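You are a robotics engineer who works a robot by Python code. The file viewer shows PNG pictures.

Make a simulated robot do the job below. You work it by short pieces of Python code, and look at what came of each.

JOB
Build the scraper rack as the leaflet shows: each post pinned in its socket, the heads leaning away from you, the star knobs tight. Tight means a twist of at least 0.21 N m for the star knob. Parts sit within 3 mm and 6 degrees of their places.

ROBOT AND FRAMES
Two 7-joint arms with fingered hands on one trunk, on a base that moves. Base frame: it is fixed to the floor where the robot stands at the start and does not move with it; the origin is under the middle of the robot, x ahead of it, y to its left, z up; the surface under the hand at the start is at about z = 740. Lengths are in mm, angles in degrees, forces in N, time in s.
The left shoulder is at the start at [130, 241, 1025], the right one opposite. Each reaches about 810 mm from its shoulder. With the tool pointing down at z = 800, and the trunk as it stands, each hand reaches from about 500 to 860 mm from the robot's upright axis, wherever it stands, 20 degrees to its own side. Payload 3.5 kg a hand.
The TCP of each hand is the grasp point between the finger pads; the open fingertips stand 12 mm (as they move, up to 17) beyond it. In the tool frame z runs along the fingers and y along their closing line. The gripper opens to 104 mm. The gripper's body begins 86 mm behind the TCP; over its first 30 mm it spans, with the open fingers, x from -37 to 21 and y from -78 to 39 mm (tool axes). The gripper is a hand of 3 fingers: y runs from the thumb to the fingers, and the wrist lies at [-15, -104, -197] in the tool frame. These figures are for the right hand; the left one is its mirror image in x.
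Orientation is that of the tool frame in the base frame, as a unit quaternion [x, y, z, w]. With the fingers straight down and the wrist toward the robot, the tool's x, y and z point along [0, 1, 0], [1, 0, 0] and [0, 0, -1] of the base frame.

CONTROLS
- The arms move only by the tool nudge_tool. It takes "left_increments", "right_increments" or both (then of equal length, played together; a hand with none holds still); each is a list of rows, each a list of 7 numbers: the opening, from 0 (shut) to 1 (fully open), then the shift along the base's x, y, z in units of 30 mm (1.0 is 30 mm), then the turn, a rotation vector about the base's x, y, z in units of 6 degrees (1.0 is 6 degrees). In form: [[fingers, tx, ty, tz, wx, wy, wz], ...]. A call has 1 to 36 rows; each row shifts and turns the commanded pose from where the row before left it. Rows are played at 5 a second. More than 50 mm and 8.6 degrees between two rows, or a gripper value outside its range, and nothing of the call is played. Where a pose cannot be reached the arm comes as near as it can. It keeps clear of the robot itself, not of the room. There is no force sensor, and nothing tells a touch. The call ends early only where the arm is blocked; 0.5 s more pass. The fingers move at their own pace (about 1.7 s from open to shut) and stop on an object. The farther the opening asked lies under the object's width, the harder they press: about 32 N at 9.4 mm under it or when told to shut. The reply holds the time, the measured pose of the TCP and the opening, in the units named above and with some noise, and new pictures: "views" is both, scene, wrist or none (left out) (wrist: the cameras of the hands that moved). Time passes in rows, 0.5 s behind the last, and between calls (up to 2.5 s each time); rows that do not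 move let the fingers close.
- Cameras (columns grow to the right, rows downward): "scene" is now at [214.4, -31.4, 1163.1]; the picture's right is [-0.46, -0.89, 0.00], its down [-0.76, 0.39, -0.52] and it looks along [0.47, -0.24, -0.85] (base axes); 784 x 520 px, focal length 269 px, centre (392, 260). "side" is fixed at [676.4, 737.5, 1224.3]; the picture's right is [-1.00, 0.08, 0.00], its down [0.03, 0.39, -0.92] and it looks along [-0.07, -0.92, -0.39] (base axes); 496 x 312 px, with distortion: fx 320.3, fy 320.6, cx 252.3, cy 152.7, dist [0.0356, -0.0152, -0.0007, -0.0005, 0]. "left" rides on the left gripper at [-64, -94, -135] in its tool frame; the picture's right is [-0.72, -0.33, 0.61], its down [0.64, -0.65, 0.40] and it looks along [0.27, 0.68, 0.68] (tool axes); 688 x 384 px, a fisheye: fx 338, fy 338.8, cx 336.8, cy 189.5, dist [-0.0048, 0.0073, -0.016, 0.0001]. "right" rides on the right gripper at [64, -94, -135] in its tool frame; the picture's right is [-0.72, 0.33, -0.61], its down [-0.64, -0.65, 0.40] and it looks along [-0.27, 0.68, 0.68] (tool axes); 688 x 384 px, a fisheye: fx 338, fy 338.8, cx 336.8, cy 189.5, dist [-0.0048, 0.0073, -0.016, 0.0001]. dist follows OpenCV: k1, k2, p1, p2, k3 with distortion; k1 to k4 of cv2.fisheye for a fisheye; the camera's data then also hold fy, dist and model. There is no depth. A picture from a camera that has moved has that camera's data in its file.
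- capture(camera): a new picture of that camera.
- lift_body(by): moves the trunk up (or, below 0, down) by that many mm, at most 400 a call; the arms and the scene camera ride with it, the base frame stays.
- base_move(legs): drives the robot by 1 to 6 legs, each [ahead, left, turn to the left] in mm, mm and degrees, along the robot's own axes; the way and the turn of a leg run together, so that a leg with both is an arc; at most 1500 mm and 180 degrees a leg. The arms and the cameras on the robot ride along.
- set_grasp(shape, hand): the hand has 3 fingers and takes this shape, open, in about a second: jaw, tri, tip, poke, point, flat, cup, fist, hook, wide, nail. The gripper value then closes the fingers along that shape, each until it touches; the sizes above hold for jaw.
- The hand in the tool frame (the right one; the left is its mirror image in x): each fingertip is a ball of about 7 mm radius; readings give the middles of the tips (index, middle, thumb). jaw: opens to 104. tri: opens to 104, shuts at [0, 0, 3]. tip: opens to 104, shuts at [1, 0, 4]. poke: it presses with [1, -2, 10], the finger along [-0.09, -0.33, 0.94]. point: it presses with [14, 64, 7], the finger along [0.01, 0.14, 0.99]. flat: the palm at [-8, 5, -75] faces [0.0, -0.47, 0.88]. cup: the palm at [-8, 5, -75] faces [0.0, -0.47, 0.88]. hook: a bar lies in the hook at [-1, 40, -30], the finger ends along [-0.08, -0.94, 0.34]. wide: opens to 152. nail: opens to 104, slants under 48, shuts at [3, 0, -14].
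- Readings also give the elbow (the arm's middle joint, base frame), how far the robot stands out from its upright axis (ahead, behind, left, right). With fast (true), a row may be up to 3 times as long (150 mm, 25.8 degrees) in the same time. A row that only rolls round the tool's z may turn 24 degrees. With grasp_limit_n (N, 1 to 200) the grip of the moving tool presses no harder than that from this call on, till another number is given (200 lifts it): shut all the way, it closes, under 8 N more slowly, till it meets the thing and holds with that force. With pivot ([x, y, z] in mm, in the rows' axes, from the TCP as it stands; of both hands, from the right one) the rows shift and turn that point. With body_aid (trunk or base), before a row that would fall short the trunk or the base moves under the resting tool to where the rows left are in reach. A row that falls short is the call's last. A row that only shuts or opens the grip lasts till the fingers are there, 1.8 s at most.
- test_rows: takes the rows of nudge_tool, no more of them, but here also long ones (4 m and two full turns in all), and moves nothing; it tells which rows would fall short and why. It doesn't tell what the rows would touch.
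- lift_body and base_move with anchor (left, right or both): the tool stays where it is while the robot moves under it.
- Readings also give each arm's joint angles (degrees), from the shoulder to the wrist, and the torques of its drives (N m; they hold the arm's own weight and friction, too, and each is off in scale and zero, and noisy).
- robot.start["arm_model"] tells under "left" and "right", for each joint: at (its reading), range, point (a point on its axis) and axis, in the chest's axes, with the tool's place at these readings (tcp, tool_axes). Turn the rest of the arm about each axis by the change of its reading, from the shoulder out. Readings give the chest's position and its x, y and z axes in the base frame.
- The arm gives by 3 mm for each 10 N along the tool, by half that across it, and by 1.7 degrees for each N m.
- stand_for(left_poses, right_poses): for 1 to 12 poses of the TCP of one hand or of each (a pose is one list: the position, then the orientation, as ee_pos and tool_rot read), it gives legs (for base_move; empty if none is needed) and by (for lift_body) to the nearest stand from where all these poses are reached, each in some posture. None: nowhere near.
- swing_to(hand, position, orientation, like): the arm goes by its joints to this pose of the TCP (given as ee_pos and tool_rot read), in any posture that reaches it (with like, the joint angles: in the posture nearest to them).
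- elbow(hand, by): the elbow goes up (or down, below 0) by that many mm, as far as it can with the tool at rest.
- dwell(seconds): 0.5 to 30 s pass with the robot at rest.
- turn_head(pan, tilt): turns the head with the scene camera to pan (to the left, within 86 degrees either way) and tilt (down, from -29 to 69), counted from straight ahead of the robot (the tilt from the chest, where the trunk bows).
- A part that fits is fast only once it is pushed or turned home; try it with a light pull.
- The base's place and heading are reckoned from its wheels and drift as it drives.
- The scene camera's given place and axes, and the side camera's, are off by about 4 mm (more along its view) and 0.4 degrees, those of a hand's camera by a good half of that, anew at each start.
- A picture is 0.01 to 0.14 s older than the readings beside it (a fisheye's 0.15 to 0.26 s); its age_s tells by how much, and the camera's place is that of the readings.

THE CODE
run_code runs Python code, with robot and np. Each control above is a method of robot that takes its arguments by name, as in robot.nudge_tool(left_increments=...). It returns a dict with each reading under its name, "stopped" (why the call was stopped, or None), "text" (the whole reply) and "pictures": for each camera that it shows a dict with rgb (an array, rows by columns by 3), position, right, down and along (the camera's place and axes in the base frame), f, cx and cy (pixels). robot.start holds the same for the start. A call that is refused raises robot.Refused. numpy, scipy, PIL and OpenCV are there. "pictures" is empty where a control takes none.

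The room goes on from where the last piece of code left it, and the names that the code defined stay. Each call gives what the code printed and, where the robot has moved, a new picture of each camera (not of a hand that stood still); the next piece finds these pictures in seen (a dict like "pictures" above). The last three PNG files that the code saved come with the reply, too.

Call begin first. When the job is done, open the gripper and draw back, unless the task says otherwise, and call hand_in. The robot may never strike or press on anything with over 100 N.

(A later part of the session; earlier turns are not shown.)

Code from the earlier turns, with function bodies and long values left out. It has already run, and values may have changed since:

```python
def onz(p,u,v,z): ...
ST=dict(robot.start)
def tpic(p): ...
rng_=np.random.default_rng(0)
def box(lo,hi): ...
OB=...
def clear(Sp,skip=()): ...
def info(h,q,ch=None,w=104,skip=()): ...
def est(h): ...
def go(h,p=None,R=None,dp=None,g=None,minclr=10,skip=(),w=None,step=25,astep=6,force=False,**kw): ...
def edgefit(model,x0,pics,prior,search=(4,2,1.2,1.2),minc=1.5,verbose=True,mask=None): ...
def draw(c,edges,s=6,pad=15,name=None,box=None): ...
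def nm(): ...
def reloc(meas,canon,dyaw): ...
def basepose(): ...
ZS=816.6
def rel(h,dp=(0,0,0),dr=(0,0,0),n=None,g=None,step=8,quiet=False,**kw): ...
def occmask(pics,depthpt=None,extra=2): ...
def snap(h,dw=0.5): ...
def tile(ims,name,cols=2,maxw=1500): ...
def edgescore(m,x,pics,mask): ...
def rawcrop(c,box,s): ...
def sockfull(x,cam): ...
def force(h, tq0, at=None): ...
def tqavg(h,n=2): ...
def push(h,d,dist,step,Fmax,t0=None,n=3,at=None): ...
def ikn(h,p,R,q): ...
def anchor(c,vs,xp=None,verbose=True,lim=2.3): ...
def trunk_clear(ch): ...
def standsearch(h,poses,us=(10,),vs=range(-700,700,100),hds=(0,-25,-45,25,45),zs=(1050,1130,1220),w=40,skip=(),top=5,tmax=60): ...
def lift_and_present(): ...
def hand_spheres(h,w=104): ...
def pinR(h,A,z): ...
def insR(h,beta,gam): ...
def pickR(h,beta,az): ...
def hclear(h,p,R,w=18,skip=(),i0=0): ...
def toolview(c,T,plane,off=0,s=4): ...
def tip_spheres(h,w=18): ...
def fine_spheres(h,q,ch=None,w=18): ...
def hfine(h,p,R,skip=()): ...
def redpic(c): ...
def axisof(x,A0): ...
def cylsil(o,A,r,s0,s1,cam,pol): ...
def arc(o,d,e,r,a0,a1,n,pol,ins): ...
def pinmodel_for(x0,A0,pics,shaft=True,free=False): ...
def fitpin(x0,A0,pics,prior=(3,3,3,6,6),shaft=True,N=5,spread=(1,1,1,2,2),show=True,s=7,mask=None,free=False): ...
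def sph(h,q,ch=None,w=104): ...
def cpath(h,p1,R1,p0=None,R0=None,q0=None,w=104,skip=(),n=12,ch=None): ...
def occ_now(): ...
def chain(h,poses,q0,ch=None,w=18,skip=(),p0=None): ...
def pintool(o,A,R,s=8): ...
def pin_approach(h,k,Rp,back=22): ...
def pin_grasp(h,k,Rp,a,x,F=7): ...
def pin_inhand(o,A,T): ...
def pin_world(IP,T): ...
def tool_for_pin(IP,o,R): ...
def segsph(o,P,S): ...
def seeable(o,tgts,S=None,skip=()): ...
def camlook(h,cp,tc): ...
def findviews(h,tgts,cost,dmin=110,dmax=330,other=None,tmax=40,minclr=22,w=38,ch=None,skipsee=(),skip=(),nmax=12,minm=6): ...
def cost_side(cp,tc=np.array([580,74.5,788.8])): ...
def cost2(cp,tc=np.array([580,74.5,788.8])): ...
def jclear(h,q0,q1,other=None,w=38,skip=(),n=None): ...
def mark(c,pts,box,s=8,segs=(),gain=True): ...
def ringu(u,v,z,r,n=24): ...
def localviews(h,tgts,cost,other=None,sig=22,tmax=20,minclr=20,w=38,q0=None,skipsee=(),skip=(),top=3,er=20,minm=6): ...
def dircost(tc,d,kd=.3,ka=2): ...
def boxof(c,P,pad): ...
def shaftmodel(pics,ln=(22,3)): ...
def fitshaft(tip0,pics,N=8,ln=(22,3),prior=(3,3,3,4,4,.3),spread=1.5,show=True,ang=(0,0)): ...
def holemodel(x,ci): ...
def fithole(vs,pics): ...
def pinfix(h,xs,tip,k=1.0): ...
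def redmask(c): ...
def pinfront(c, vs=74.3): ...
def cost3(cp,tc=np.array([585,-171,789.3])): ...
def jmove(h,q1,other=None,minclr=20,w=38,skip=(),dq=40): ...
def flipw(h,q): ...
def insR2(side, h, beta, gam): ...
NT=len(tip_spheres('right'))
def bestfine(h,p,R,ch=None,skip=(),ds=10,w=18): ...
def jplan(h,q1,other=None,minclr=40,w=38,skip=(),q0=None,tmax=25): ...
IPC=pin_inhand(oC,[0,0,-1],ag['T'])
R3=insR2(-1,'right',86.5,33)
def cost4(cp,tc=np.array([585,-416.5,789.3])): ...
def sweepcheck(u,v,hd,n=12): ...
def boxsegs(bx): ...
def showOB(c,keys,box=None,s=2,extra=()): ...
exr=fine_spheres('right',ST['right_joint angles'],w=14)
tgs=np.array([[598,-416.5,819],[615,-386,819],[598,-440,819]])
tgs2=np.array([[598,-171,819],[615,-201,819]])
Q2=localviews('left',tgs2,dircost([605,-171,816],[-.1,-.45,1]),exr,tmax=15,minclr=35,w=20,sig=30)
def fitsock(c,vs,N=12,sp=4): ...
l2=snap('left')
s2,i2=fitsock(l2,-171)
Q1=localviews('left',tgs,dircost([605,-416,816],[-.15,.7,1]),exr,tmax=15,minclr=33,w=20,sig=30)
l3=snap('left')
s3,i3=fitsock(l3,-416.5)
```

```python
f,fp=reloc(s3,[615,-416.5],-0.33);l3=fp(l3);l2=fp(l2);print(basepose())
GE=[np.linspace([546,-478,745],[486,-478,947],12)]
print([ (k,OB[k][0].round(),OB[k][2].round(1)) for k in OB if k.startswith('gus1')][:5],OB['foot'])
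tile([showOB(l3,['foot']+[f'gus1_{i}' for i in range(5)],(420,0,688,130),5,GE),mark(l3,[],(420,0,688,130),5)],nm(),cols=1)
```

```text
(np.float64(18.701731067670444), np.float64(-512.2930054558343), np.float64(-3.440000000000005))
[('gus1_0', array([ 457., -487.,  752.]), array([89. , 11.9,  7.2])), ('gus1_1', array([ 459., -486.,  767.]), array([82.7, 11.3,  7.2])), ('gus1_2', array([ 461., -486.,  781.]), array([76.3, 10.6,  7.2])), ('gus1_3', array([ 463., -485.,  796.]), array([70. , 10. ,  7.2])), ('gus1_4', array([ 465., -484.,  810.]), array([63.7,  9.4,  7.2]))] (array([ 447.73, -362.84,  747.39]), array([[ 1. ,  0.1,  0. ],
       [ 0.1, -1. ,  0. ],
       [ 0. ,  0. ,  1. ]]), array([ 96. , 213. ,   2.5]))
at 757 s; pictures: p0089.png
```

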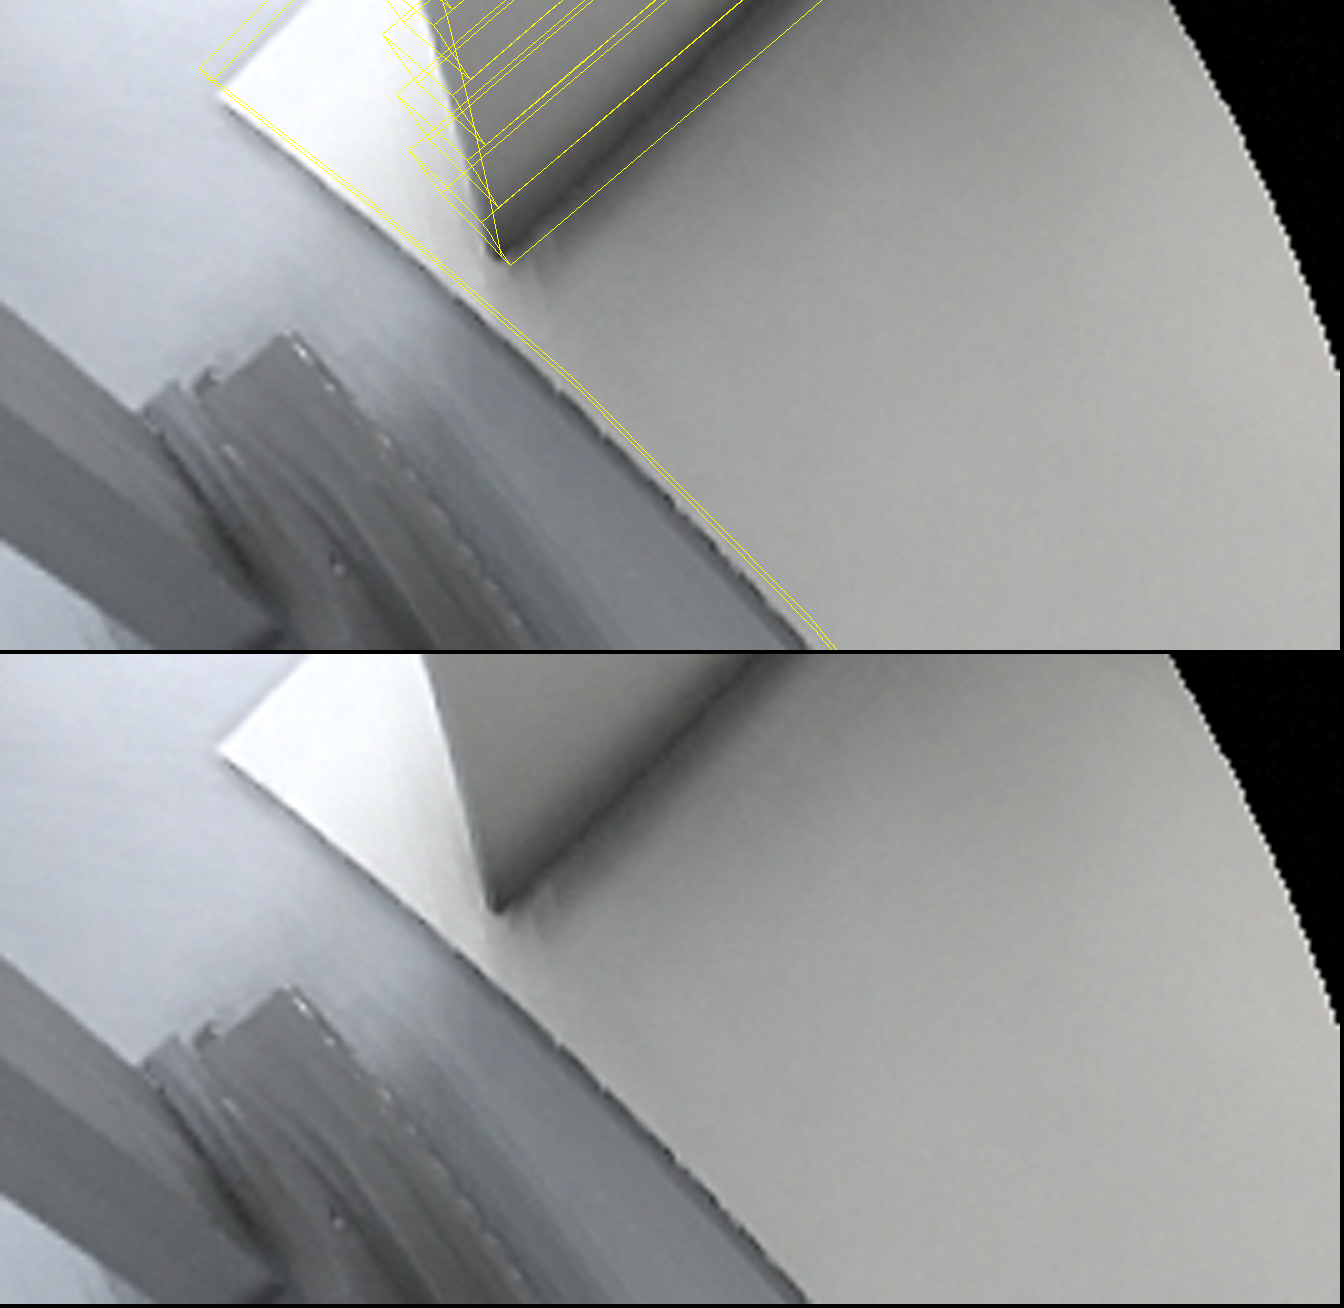

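```python
def pinsph(IP,p,R):
    o,A=pin_world(IP,(p,R));return np.array([[*(o+A*s),4.2] for s in(4,12,20,29.5)]+[[*(o-A*7),9],[*(o-A*13),10.5]])
def cl3(p,R):
    return min(hfine('right',p,R),clear(pinsph(IPC,p,R)),key=lambda t:t[0])
p3,R3n=tool_for_pin(IPC,[562,-416.5,789.4],R3)
for s in(0,10,20,35,50,70,100,140,180,220):
    base=p3-R3n[:,2]*s
    c=[(cl3(base+R3n[:,1]*dy+[du,0,0],R3n),du,dy) for du in range(-6,40,2) for dy in(range(-min(s,60)//2//5*5,min(s,40)//2+1,5) if s else[0])]
    c.sort(key=lambda t:-t[0][0]);print(s,c[0],(base+R3n[:,1]*c[0][2]+[c[0][1],0,0]).round())
q3,s=bestfine('right',p3,R3n);print(info('right',q3,w=14),clear(fine_spheres('right',q3)[NT:]))
```

```text
0 ((4.8, 'gus1_5', 20), 0, 0) [ 553. -419.  793.]
10 ((6.0, 'sock3', 3), 0, 5) [ 553. -421.  804.]
20 ((6.7, 'sock3', 3), 0, -10) [ 552. -439.  804.]
35 ((10.1, 'sock3', 3), 2, -20) [ 553. -455.  811.]
50 ((18.5, 'sock3', 3), 12, -25) [ 562. -467.  821.]
70 ((33.0, 'gus1_4', 5), 26, -30) [ 574. -482.  835.]
100 ((44.9, 'post3', 10), 34, -30) [ 580. -499.  860.]
140 ((30.9, 'leaf', 21), 38, -30) [ 582. -521.  894.]
180 ((26.8, 'leaf', 24), 38, -5) [ 579. -521.  941.]
220 ((35.2, 'leaf', 18), 38, -5) [ 576. -543.  974.]
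q=[83, 8, -107, 60, -4, 32, 70] m=31 hand=(4.7, 'gus1_3', 18) arm=(34.2, 'leaf', 13) self=112 el=[ 378. -794. 1025.] (40.4, 'leaf', 26)
at 757 s; pictures: none, as the robot has not moved
```

```python
WP=[[600,-580,900],[582,-510,850],[565,-472,820],[555,-456,808],[554,-438,800],[554,-419.3,793]]
qs=ikn('right',WP[0],R3n,q3)
print(info('right',qs,w=14))
chain('right',[(w,R3n) for w in WP[1:]]+[([577,-419.3,793],R3n)],qs,w=14)
for i in range(len(WP)-1):print(min((cl3(np.array(WP[i])+(np.array(WP[i+1])-WP[i])*t,R3n) for t in np.linspace(0,1,10)),key=lambda t:t[0]))
exl=fine_spheres('left',ST['left_joint angles'],w=14)
OB['leafR']=box([560,-1500,740],[900,-880,1020]);OB['partsR']=box([250,-1600,740],[700,-1080,900])
qh=ikn('right',[560,-680,1010],R3n,qs);print(info('right',qh,w=14),jclear('right',qh,qs,exl,w=14))
W=jplan('right',qh,exl,minclr=45,w=14,tmax=10)
```

```text
q=[98, 28, -109, 65, -4, 50, 77] m=38 hand=(56.8, 'leaf', 6) arm=(164.1, 'tableR', 14) self=163 el=[ 365. -894. 1101.]
   [ 582 -510  850] {'q': array([  91.5,   20.7, -108. ,   65.4,   -3.6,   41. ,   73.5]), 'clr': (47.2, 'leaf', 21), 'm': 38, 'err': 0.1, 'self': 145}
   [ 565 -472  820] {'q': array([  87.4,   16.5, -107.5,   65.2,   -3.7,   35.8,   71.3]), 'clr': (25.2, 'gus1_3', 14), 'm': 39, 'err': 0.0, 'self': 134}
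   [ 555 -456  808] {'q': array([  85.7,   15. , -107.3,   65.8,   -3.8,   33.3,   70.3]), 'clr': (12.1, 'gus1_3', 16), 'm': 38, 'err': 0.0, 'self': 129}
   [ 554 -438  800] {'q': array([  84.4,   11.8, -107.1,   62.9,   -3.8,   32.7,   70. ]), 'clr': (7.2, 'gus1_5', 19), 'm': 35, 'err': 0.0, 'self': 121}
   [ 554. -419.  793.] {'q': array([  83.1,    8.3, -106.9,   59.3,   -3.7,   32.6,   69.8]), 'clr': (5.4, 'gus1_5', 20), 'm': 31, 'err': 0.0, 'self': 111}
   [ 577. -419.  793.] {'q': array([  82.7,    4. , -106.7,   48.5,   -3.5,   39.2,   70.2]), 'clr': (7.0, 'gus1_5', 20), 'm': 27, 'err': 0.1, 'self': 100}
(46.4, 'gus1_5', 5)
(20.6, 'gus1_3', 5)
(9.4, 'sock3', 3)
(4.2, 'sock3', 3)
(4.6, 'sock3', 3)
q=[114, 47, -112, 80, -6, 58, 86] m=35 hand=(53.2, 'leafR', 26) arm=(54.2, 'leafR', 14) self=208 el=[ 304. -975. 1166.] (19.0, 'leafR', 42)
direct (53.2, 'leafR', 26)
at 757 s; pictures: none, as the robot has not moved
```

```python
sc=tpic(robot.capture(camera='scene')['pictures']['scene'])
print(onz(sc,538,233,745).round(),onz(sc,698,227,745).round(),onz(sc,558,97,1006).round(),onz(sc,742,93,1006).round(),onz(sc,510,190,742).round(),onz(sc,665,280,745).round(),onz(sc,727,345,742).round())
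```

```text
[ 721. -969.  745.] [  718. -1441.   745.] [  975. -1018.  1006.] [  974. -1542.  1006.] [ 929. -961.  742.] [  543. -1212.   745.] [  379. -1226.   742.]
at 759 s; pictures: none, as the robot has not moved
```

```python
OB['leafR']=box([710,-1450,740],[940,-950,1030])
jmove('right',qh,exl,minclr=40,w=14,dq=30)
go('right',WP[0],R3n,w=14,minclr=30,step=15)
go('right',WP[1],R3n,w=14,minclr=30,step=12)
go('right',WP[2],R3n,w=14,minclr=15,step=8)
a=snap('right');l=snap('left');print(a['w'],a['tips'],a['T'][0])
aa=anchor(a,-416.5,lim=4);la=anchor(l,-416.5)
o,A=pin_world(IPC,a['T'])
tile([rawcrop(a,(280,200,385,305),5),showOB(a,['sock3','post3'],(150,0,500,300),2,GE),mark(la,[o,o+A*33.5],(420,0,600,130),6)],nm(),cols=2)
```

```text
jpath (92.0, 'leaf', 1)
r at [ 560.3 -679.2 1005.3] q [114, 47, -112, 81, -5, 58, 86]
r at [ 599.8 -581.3  901.3] err [-0.2 -1.3  1.3] [-0.2  0.1  0. ] w 10.4 q [99, 29, -109, 66, -4, 50, 78] clr (53.0, 'leaf', 6)
r at [ 582.  -507.8  848.9] err [-0.   2.2 -1.1] [-0.2  0.   0. ] w 10.4 q [92, 21, -108, 66, -4, 41, 74] clr (46.9, 'leaf', 21)
r at [ 563.9 -471.7  820.3] err [-1.1  0.3  0.3] [0.1 0.1 0.1] w 10.4 q [87, 17, -107, 66, -4, 36, 71] clr (25.2, 'gus1_3', 14)
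10.4 [[  0.9  13.1   3.5]
 [ -7.4  -2.2 -59.4]
 [  1.  -13.8   3.5]] [ 564.25 -472.27  820.65]
right socket seen off by [ 1.24 -0.65  0.31] [(73, [1.2, -0.6, 0.4]), (61, [0.3, 0.1, 0.8]), (76, [1.1, -0.6, 0.4]), (76, [1.2, -0.7, 0.3]), (54, [0.1, 0.2, 0.8]), (23, [-0.3, 0.5, 1.1])]
left socket seen off by [ 0.03 -0.4   0.31] [(375, [0.1, -0.1, 0.1]), (389, [0.0, -0.4, 0.3]), (377, [0.1, -0.2, 0.2]), (378, [0.1, -0.2, 0.2]), (376, [0.1, -0.2, 0.2]), (255, [-1.3, -0.1, -0.2])]
at 773 s; pictures: scene, right, side, p0090.png
```

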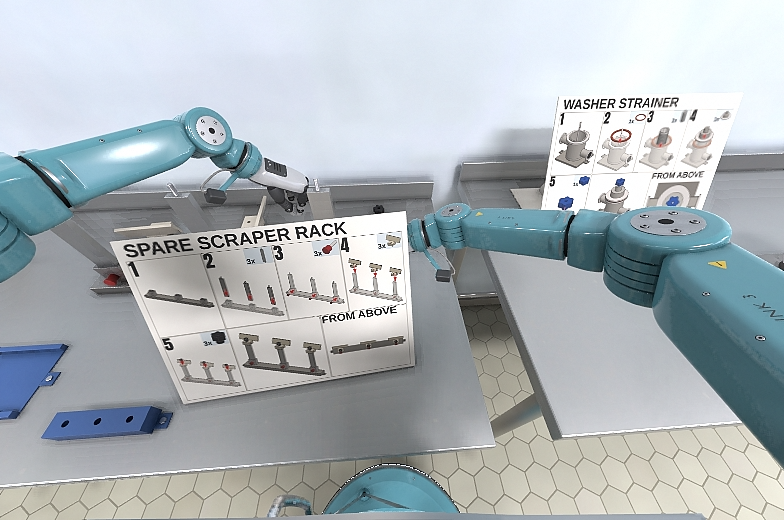

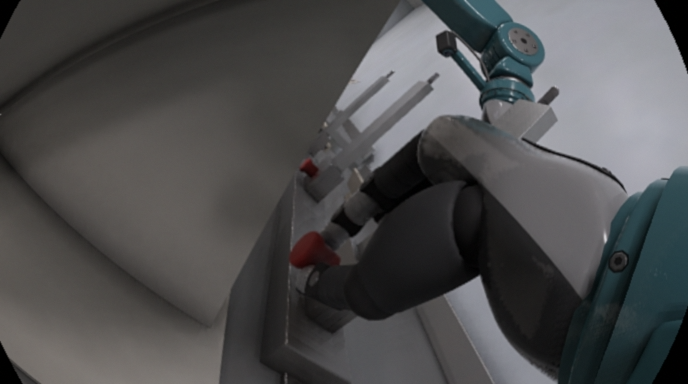

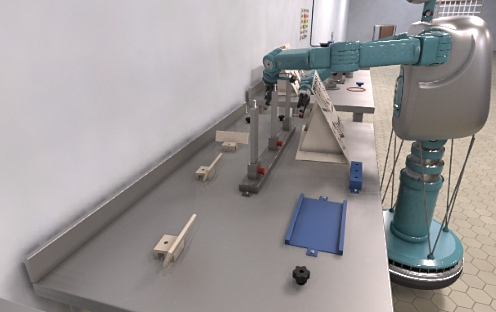

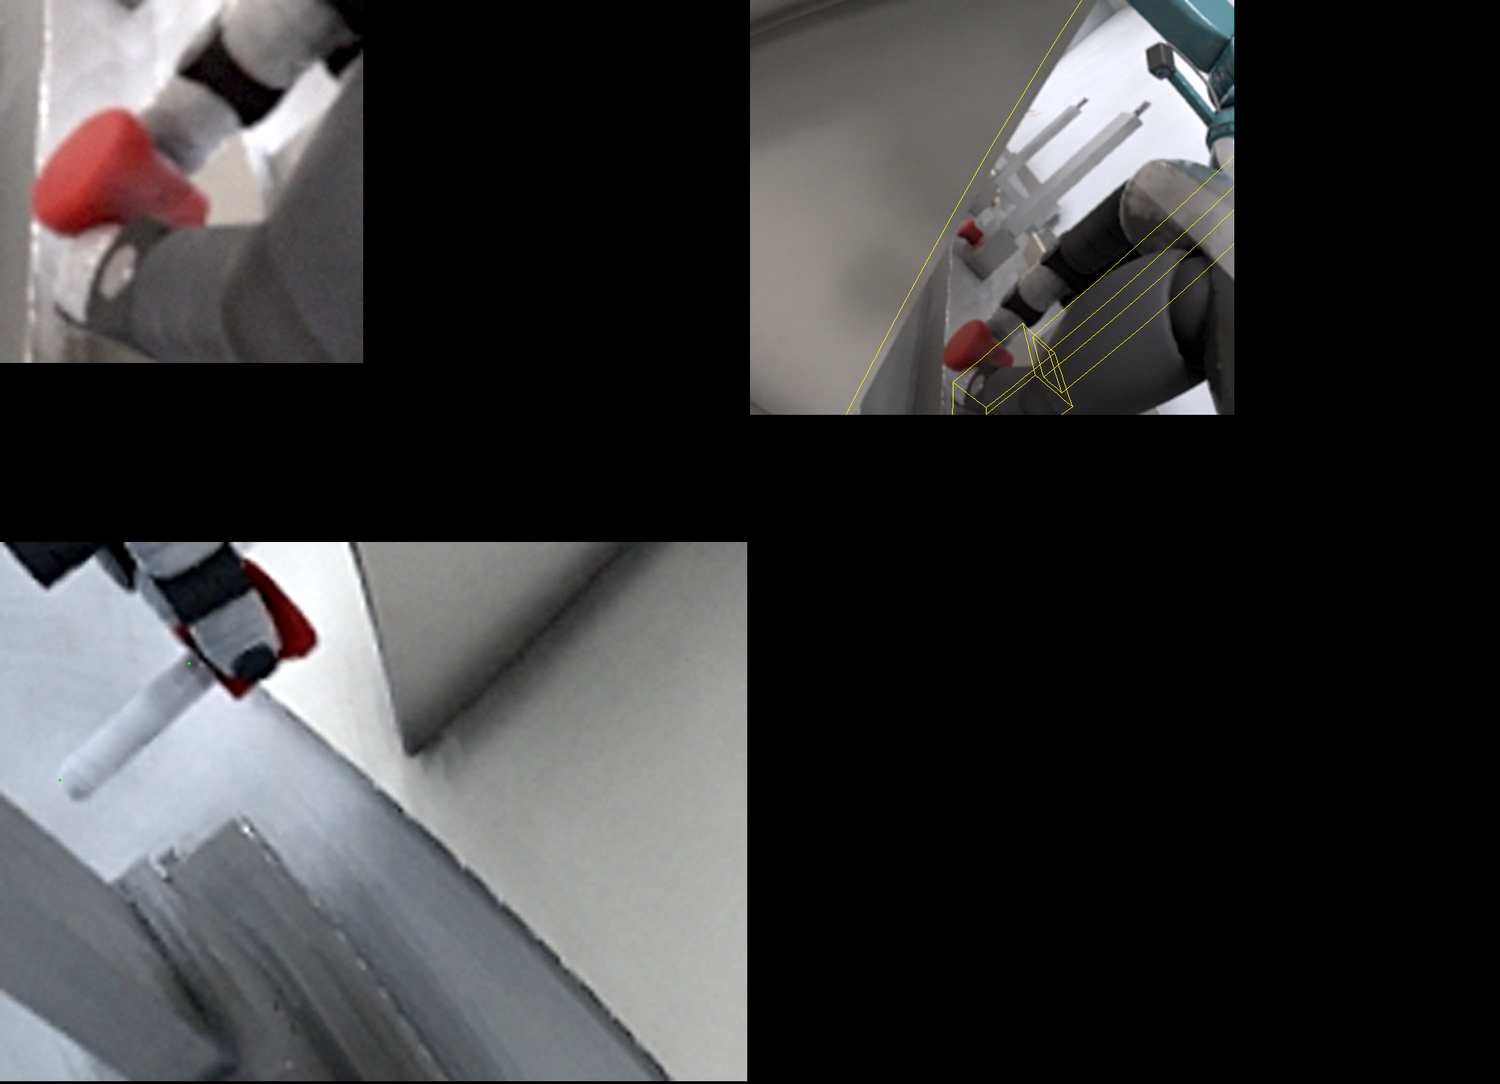

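```python
t0=tqavg('right')
for w_ in WP[3:5]:
    go('right',np.array(w_)+[2,0,0],R3n,w=14,minclr=3,step=4);print(force('right',t0).round(1))
l=anchor(snap('left'),-416.5);a=snap('right');o,A=pin_world(IPC,a['T'])
x5,m5=fitshaft(o+A*33.5+[-1.5,1,-1],[l],prior=(2,1.5,1.5,2,2,.1),spread=1,ln=(24,4));print(o+A*33.5)
tile([mark(l,[o,o+A*33.5],(420,0,600,150),6),showOB(a,['sock3'],(150,0,500,384),2.3,GE)],nm(),cols=2)
```

```text
r at [ 556.  -456.7  807.3] err [-1.  -0.7 -0.7] [0.2 0.1 0. ] w 13.6 q [86, 15, -107, 66, -4, 34, 70] clr (14.0, 'gus1_3', 16)
[-0.2 -0.1 -0.1]
r at [ 556.2 -437.5  800.1] err [0.2 0.5 0.1] [-0.3 -0.4  0.1] w 8.9 q [85, 12, -107, 63, -4, 33, 70] clr (9.1, 'gus1_5', 19)
[ 0.1  0.4 -0.4]
left socket seen off by [-0.02 -0.17  0.13] [(445, [0.1, -0.2, 0.1]), (449, [-0.0, -0.3, 0.2]), (446, [0.0, -0.2, 0.1]), (453, [-0.0, -0.2, 0.1]), (443, [0.1, -0.1, 0.1]), (443, [0.1, -0.2, 0.2])]
fit [ 596.53 -434.55  795.51   -1.28    1.12    3.93] sd [0.22 0.92 1.16 1.34 1.64 0.05] n 17 med 0.08
[ 598.47 -435.52  796.42]
at 781 s; pictures: scene, right, side, p0091.png
```

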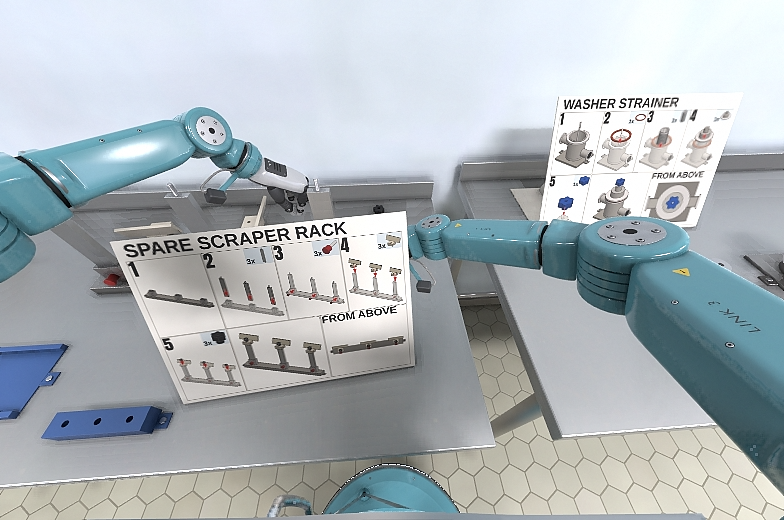

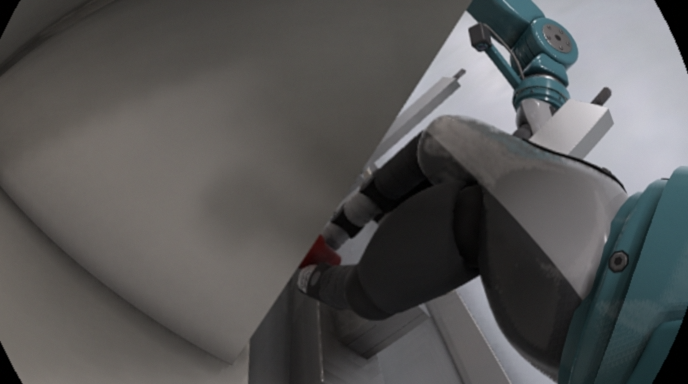

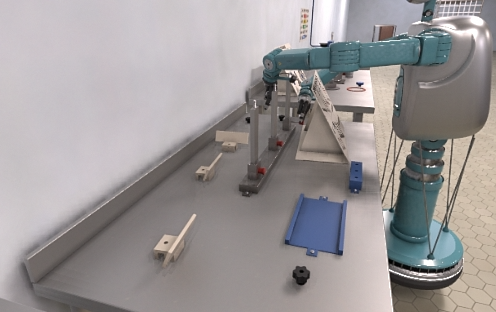

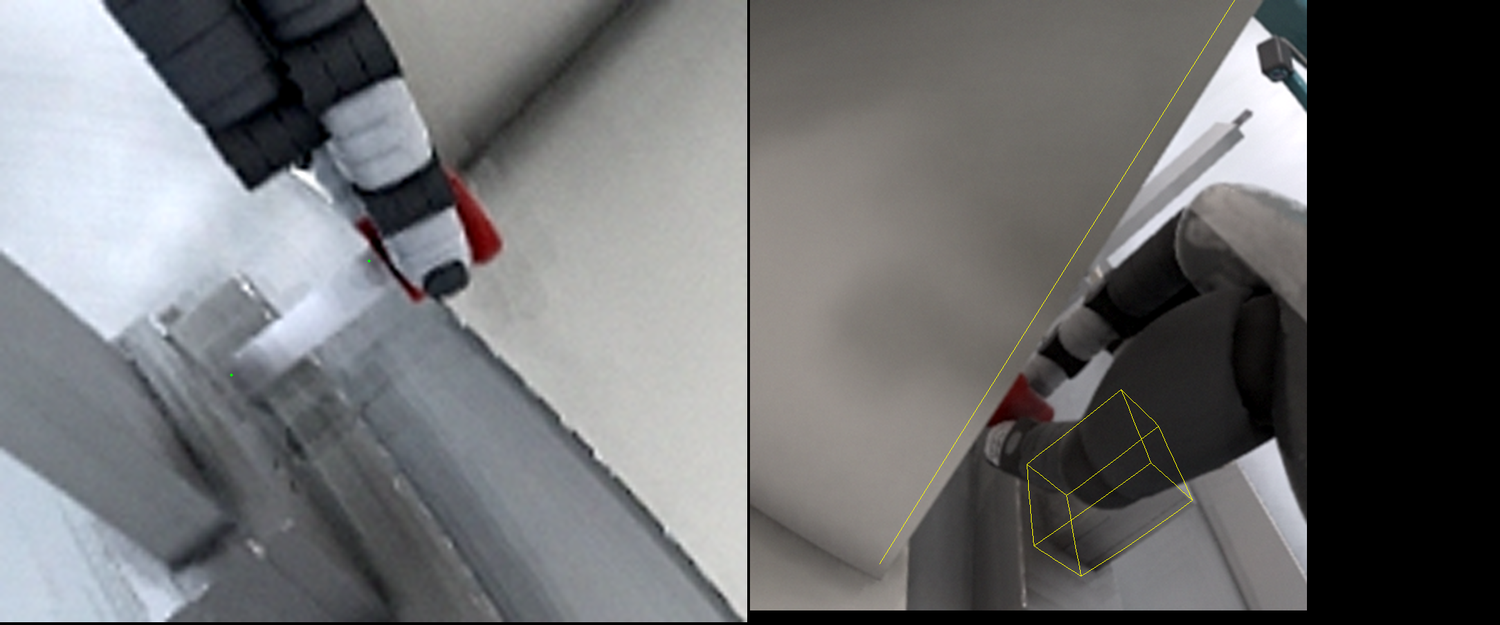

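```python
rel('right',[0,9,-3],step=3);print(force('right',t0).round(1))
rel('right',[0,9,-3],step=3);print(force('right',t0).round(1))
la=anchor(snap('left'),-416.5);a=snap('right');o,A=pin_world(IPC,a['T']);print(o+A*33.5)
exr=fine_spheres('right',ST['right_joint angles'],w=14)
tg3=np.array([[574,-416.5,789.3],[585,-416.5,789.3],[596,-416.5,789.3]])
Qa=localviews('left',tg3,dircost([585,-416.5,789],[-.15,1,.7]),exr,tmax=15,minclr=22,w=20)
Qb=localviews('left',tg3,dircost([585,-416.5,789],[-.15,0,1]),exr,tmax=15,minclr=22,w=20)
tile([mark(la,[o,o+A*33.5],(420,0,600,150),7)],nm(),cols=1)
```

```text
r at [ 556.3 -428.3  797.1] w 11.4 tq [14.0, -1.11, 4.96, 0.15, 0.49, 0.18, 0.07]
[ 0.3  1.2 -1.2]
r at [ 556.8 -419.4  795.9] w 11.4 tq [14.21, -1.13, 5.14, 0.26, 0.54, 0.23, 0.15]
[ 0.1  1.  -0.7]
left socket seen off by [0.25 0.06 0.01] [(400, [0.2, -0.1, 0.1]), (399, [0.2, 0.0, 0.0]), (400, [0.3, 0.1, 0.0]), (399, [0.2, 0.0, 0.0]), (400, [0.3, 0.1, 0.0]), (349, [-0.9, 0.1, -0.2])]
[ 598.45 -416.98  792.54]
99 cam [ 576. -254.  955.] uv [395.  51.] [103, 34, -115, 62, 125, -48, -73] (24.1, 'stud2', 42)
101 cam [ 570. -258.  961.] uv [402.  81.] [103, 35, -113, 64, 126, -50, -72] (22.6, 'post3', 6)
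103 cam [ 572. -253.  963.] uv [405.  59.] [104, 35, -116, 64, 126, -48, -70] (22.3, 'stud2', 42)
98 cam [ 579. -417. 1034.] uv [599. 241.] [107, 20, -105, 63, 100, -50, -26] (22.4, 'stud3', 27)
99 cam [ 580. -412. 1039.] uv [568. 255.] [107, 21, -105, 61, 105, -53, -25] (22.9, 'stud3', 24)
100 cam [ 581. -420. 1035.] uv [597. 289.] [105, 21, -102, 62, 103, -49, -25] (21.4, 'stud3', 27)
at 788 s; pictures: scene, right, side, p0092.png
```

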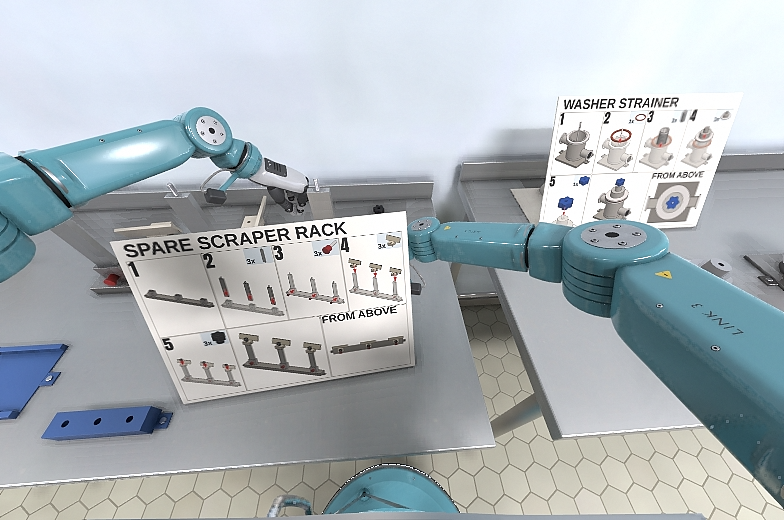

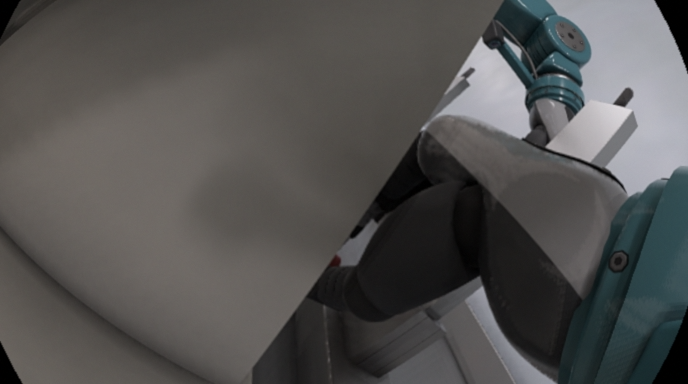

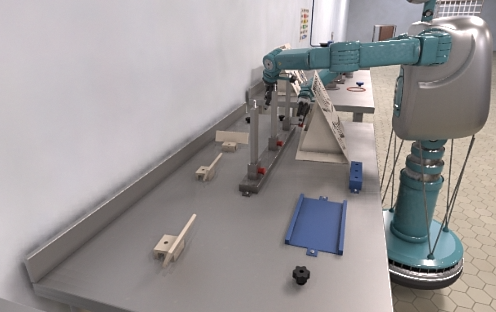

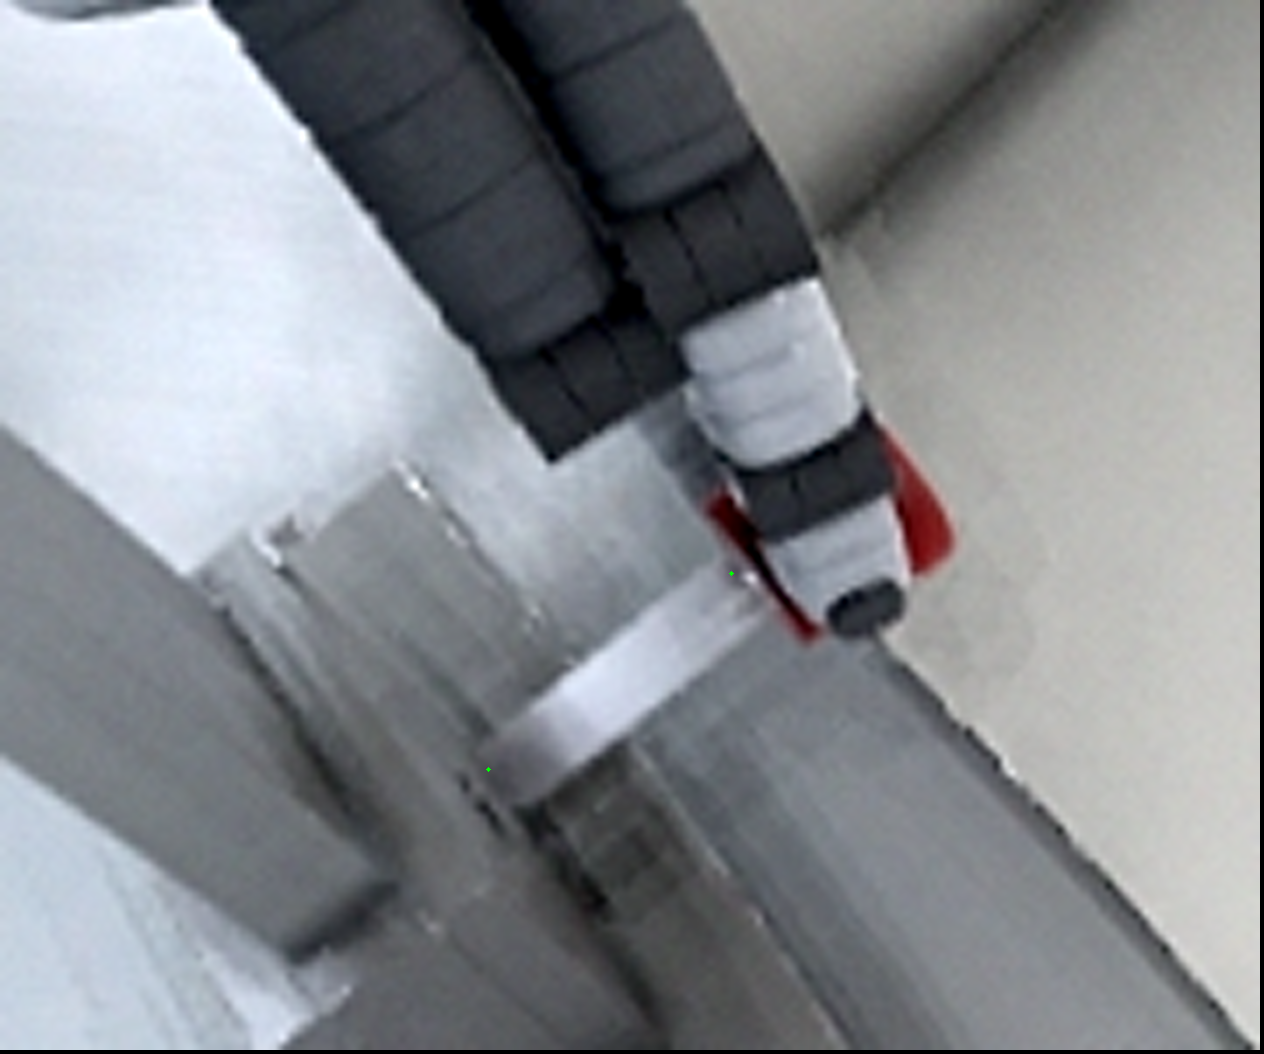

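```python
ql0=np.array(ST['left_joint angles'])
jmove('left',Qb[1],exr,minclr=19,w=20,dq=18);lb=anchor(snap('left'),-416.5)
jmove('left',ql0,exr,minclr=17,w=20,dq=18)
jmove('left',Qa[0],exr,minclr=19,w=20,dq=18);lc=anchor(snap('left'),-416.5)
PC=[la,lb,lc]
xs,ms=fitshaft([596.5,-416,791.5],PC,ln=(26,5))
tile([draw(c,ms(xs,i)+holemodel([-416.5,789.3,4.3],i),s=9,pad=14) for i,c in enumerate(PC)],nm(),cols=2)
```

```text
jpath (22.9, 'stud3', 24)
l at [ 686.1 -437.6  901.7] q [108, 20, -106, 61, 106, -53, -25]
left socket seen off by [ 0.69 -0.88  0.13] [(341, [0.7, -0.9, 0.1]), (340, [0.7, -0.9, 0.1]), (234, [-1.4, 1.0, -0.3]), (308, [0.5, 0.5, 0.1]), (341, [0.7, -0.9, 0.1]), (245, [-1.3, -0.8, -0.2])]
jpath (23.0, 'stud3', 24)
l at [ 689.4 -339.6  881.9] q [98, 38, -92, 66, 110, -53, -57]
jpath (25.4, 'stud2', 42)
l at [ 670.2 -316.5  819.9] q [100, 35, -107, 63, 117, -51, -70]
left socket seen off by [-0.3   0.54 -0.74] [(491, [-0.3, 0.5, -0.7]), (491, [-0.3, 0.6, -0.8]), (490, [-0.3, 0.6, -0.8]), (487, [-0.3, 0.6, -0.8]), (491, [-0.3, 0.6, -0.7]), (491, [-0.3, 0.6, -0.7])]
fit [ 596.86 -415.15  790.97   -0.13   -2.07    4.03] sd [0.14 0.16 0.28 0.58 1.03 0.03] n 56 med 0.27
at 799 s; pictures: scene, left, side, p0093.png
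```

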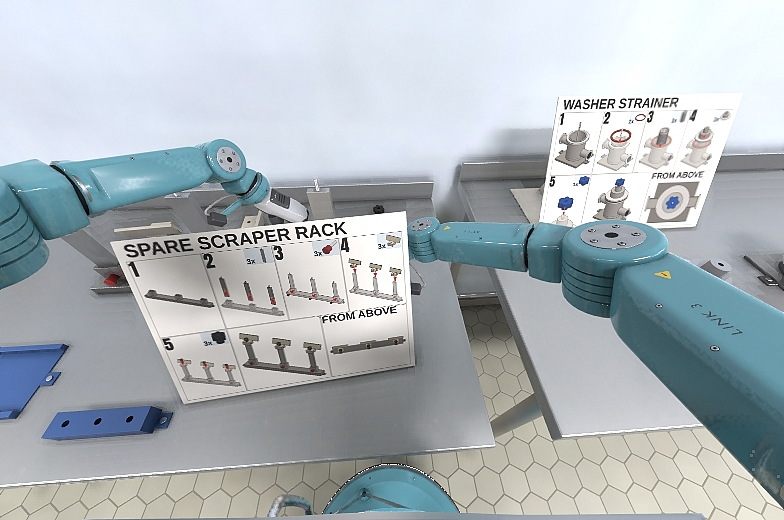

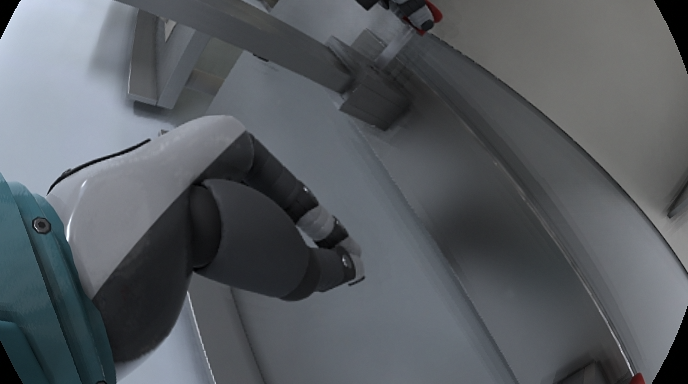

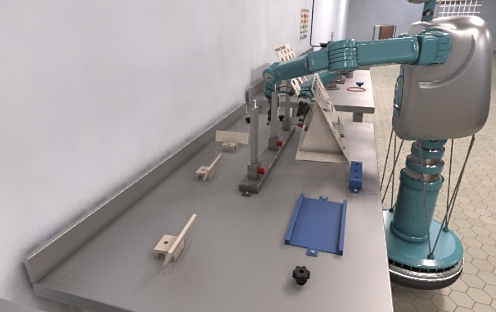

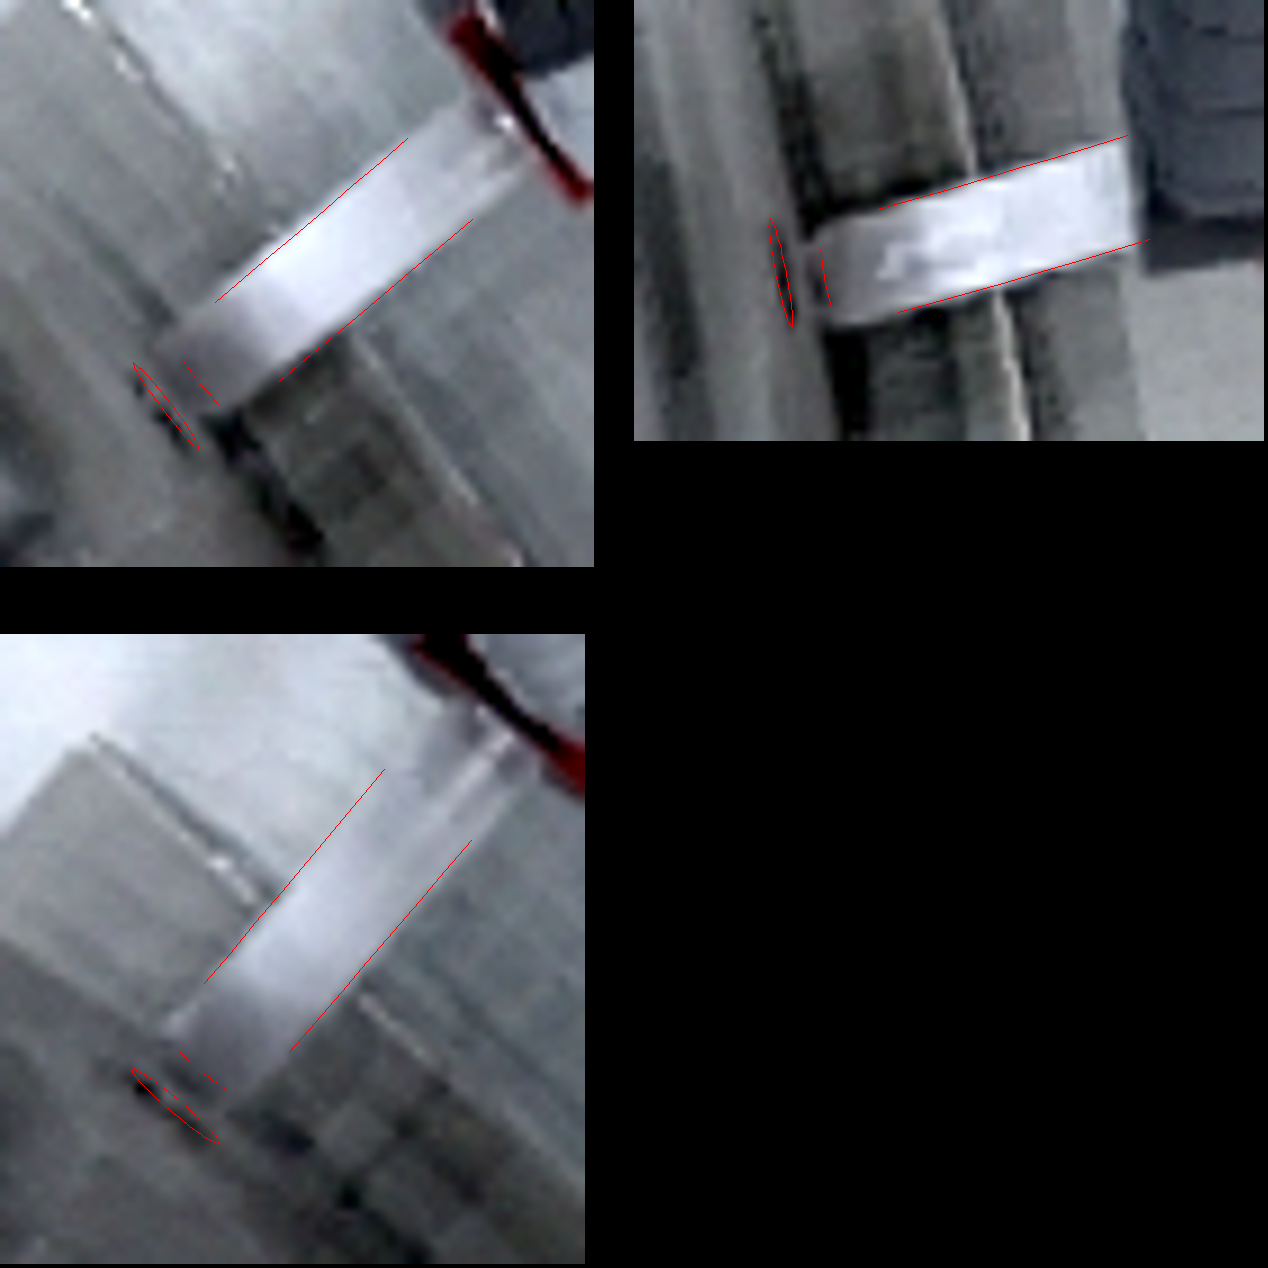

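```python
rel('right',[0.5,-1.1,-1.3],n=2)
t0=tqavg('right')
s,F=push('right',[1,0,0],12,1.5,3,t0)
ld=anchor(snap('left'),-416.5,verbose=False)
bxC=boxof(ld,[[555,-416.5,789],[610,-416.5,789]],30)
tile([mark(lc,[],bxC,7),mark(ld,[],bxC,7)],nm())
```

```text
r at [ 556.2 -420.   794.4] w 11.1 tq [14.07, -1.02, 4.79, 0.27, 0.49, 0.27, 0.08]
1.5 [ 556.6 -420.   794.3] F [-0.2 -0.2  0.6] w 11.1
3.0 [ 559.2 -420.2  793.9] F [-0.2  0.1  0.2] w 11.1
4.5 [ 561.9 -420.   794.2] F [-0.3 -0.4  0.4] w 11.1
6.0 [ 562.5 -420.6  793.3] F [0.1 0.2 0.1] w 11.2
7.5 [ 564.7 -419.4  793.7] F [-0.  -0.5  0.5] w 11.2
9.0 [ 566.4 -419.8  793.9] F [-0.1 -0.1  0.3] w 11.2
10.5 [ 566.7 -418.1  793.6] F [-0.   0.3  0.1] w 11.2
12.0 [ 568.6 -420.2  793.3] F [-0.3 -0.6  0.6] w 11.2
at 809 s; pictures: scene, right, side, p0094.png
```

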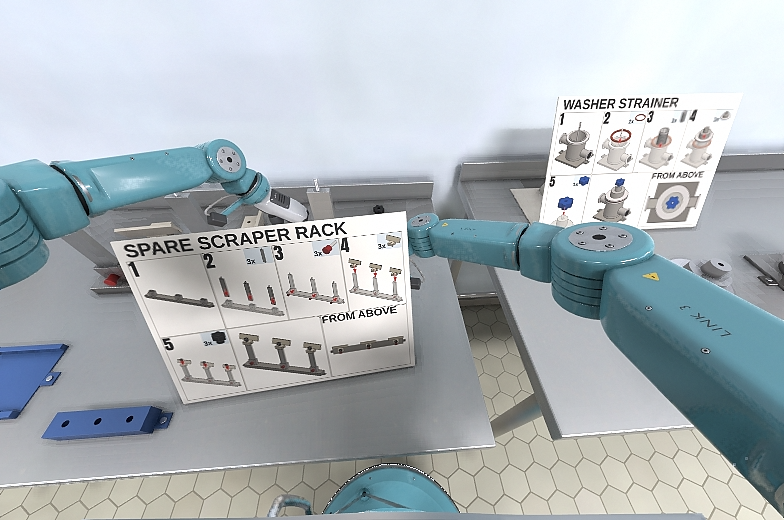

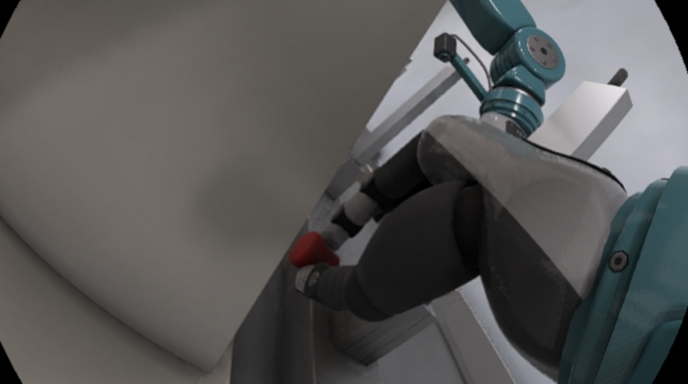

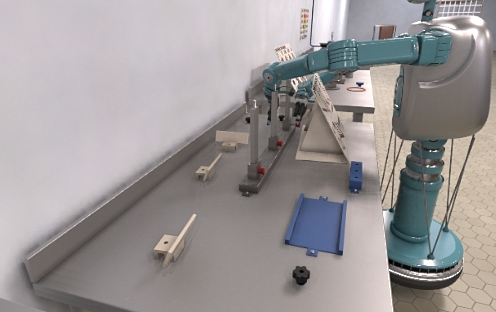

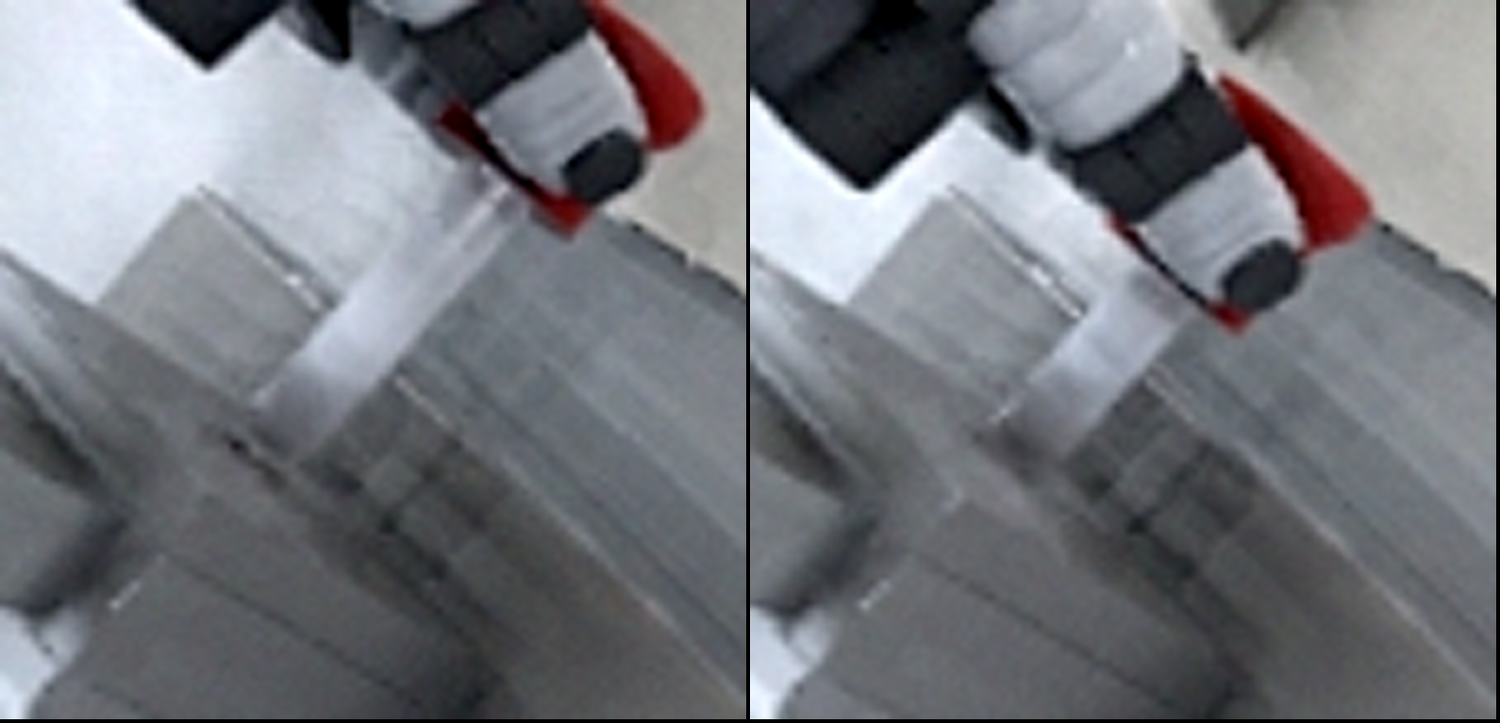

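```python
s,F=push('right',[1,0,0],13,1.65,3,t0)
p,R=est('right');print(hfine('right',p-[2,0,0],R))
le=anchor(snap('left'),-416.5,verbose=False)
tile([mark(le,[],bxC,7)],nm(),cols=1)
# plan for release and re-approach (true frame = est - 2 mm in u)
pt_=p-[2,0,0]
def hf(p,R,w):
    H=tip_spheres('right',w);H[:,:3]=H[:,:3]@R.T+p;H=np.vstack([H,[*(p+R@[-15,-104,-197]),44]]);return clear(H),H
for d in([0,0,0],-R[:,2]*10,-R[:,2]*24,-R[:,2]*24+[-12,0,0],-R[:,2]*24+[-22,0,0]):print(hf(pt_+d,R,32)[0],hf(pt_+d,R,2)[0])
```

```text
1.6 [ 569.5 -420.   794.2] F [-0.1  0.4  0.2] w 9.7
3.3 [ 572.7 -419.7  793.8] F [0.1 0.2 0.2] w 9.7
4.9 [ 574.4 -419.7  794.1] F [-0.   0.2  0.3] w 9.7
6.6 [ 575.2 -419.1  793.6] F [-0.2  0.1  0.1] w 9.7
8.2 [ 576.6 -419.7  794.2] F [-0.2 -0.6  0.8] w 9.7
9.9 [ 578.6 -419.3  794.3] F [0.  0.7 0.2] w 9.7
11.6 [ 580.8 -420.3  794.5] F [-0.1  0.1  0.1] w 9.8
13.0 [ 581.3 -419.1  794. ] F [0.2 0.7 0.3] w 9.8
(6.4, 'post3', 23)
(6.1, 'rack', 14) (6.4, 'post3', 23)
(10.8, 'post3', 23) (10.8, 'post3', 23)
(13.3, 'post3', 10) (13.3, 'post3', 10)
(18.0, 'leaf', 49) (18.0, 'leaf', 49)
(10.2, 'leaf', 49) (10.2, 'leaf', 49)
at 818 s; pictures: scene, right, side, p0095.png
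```

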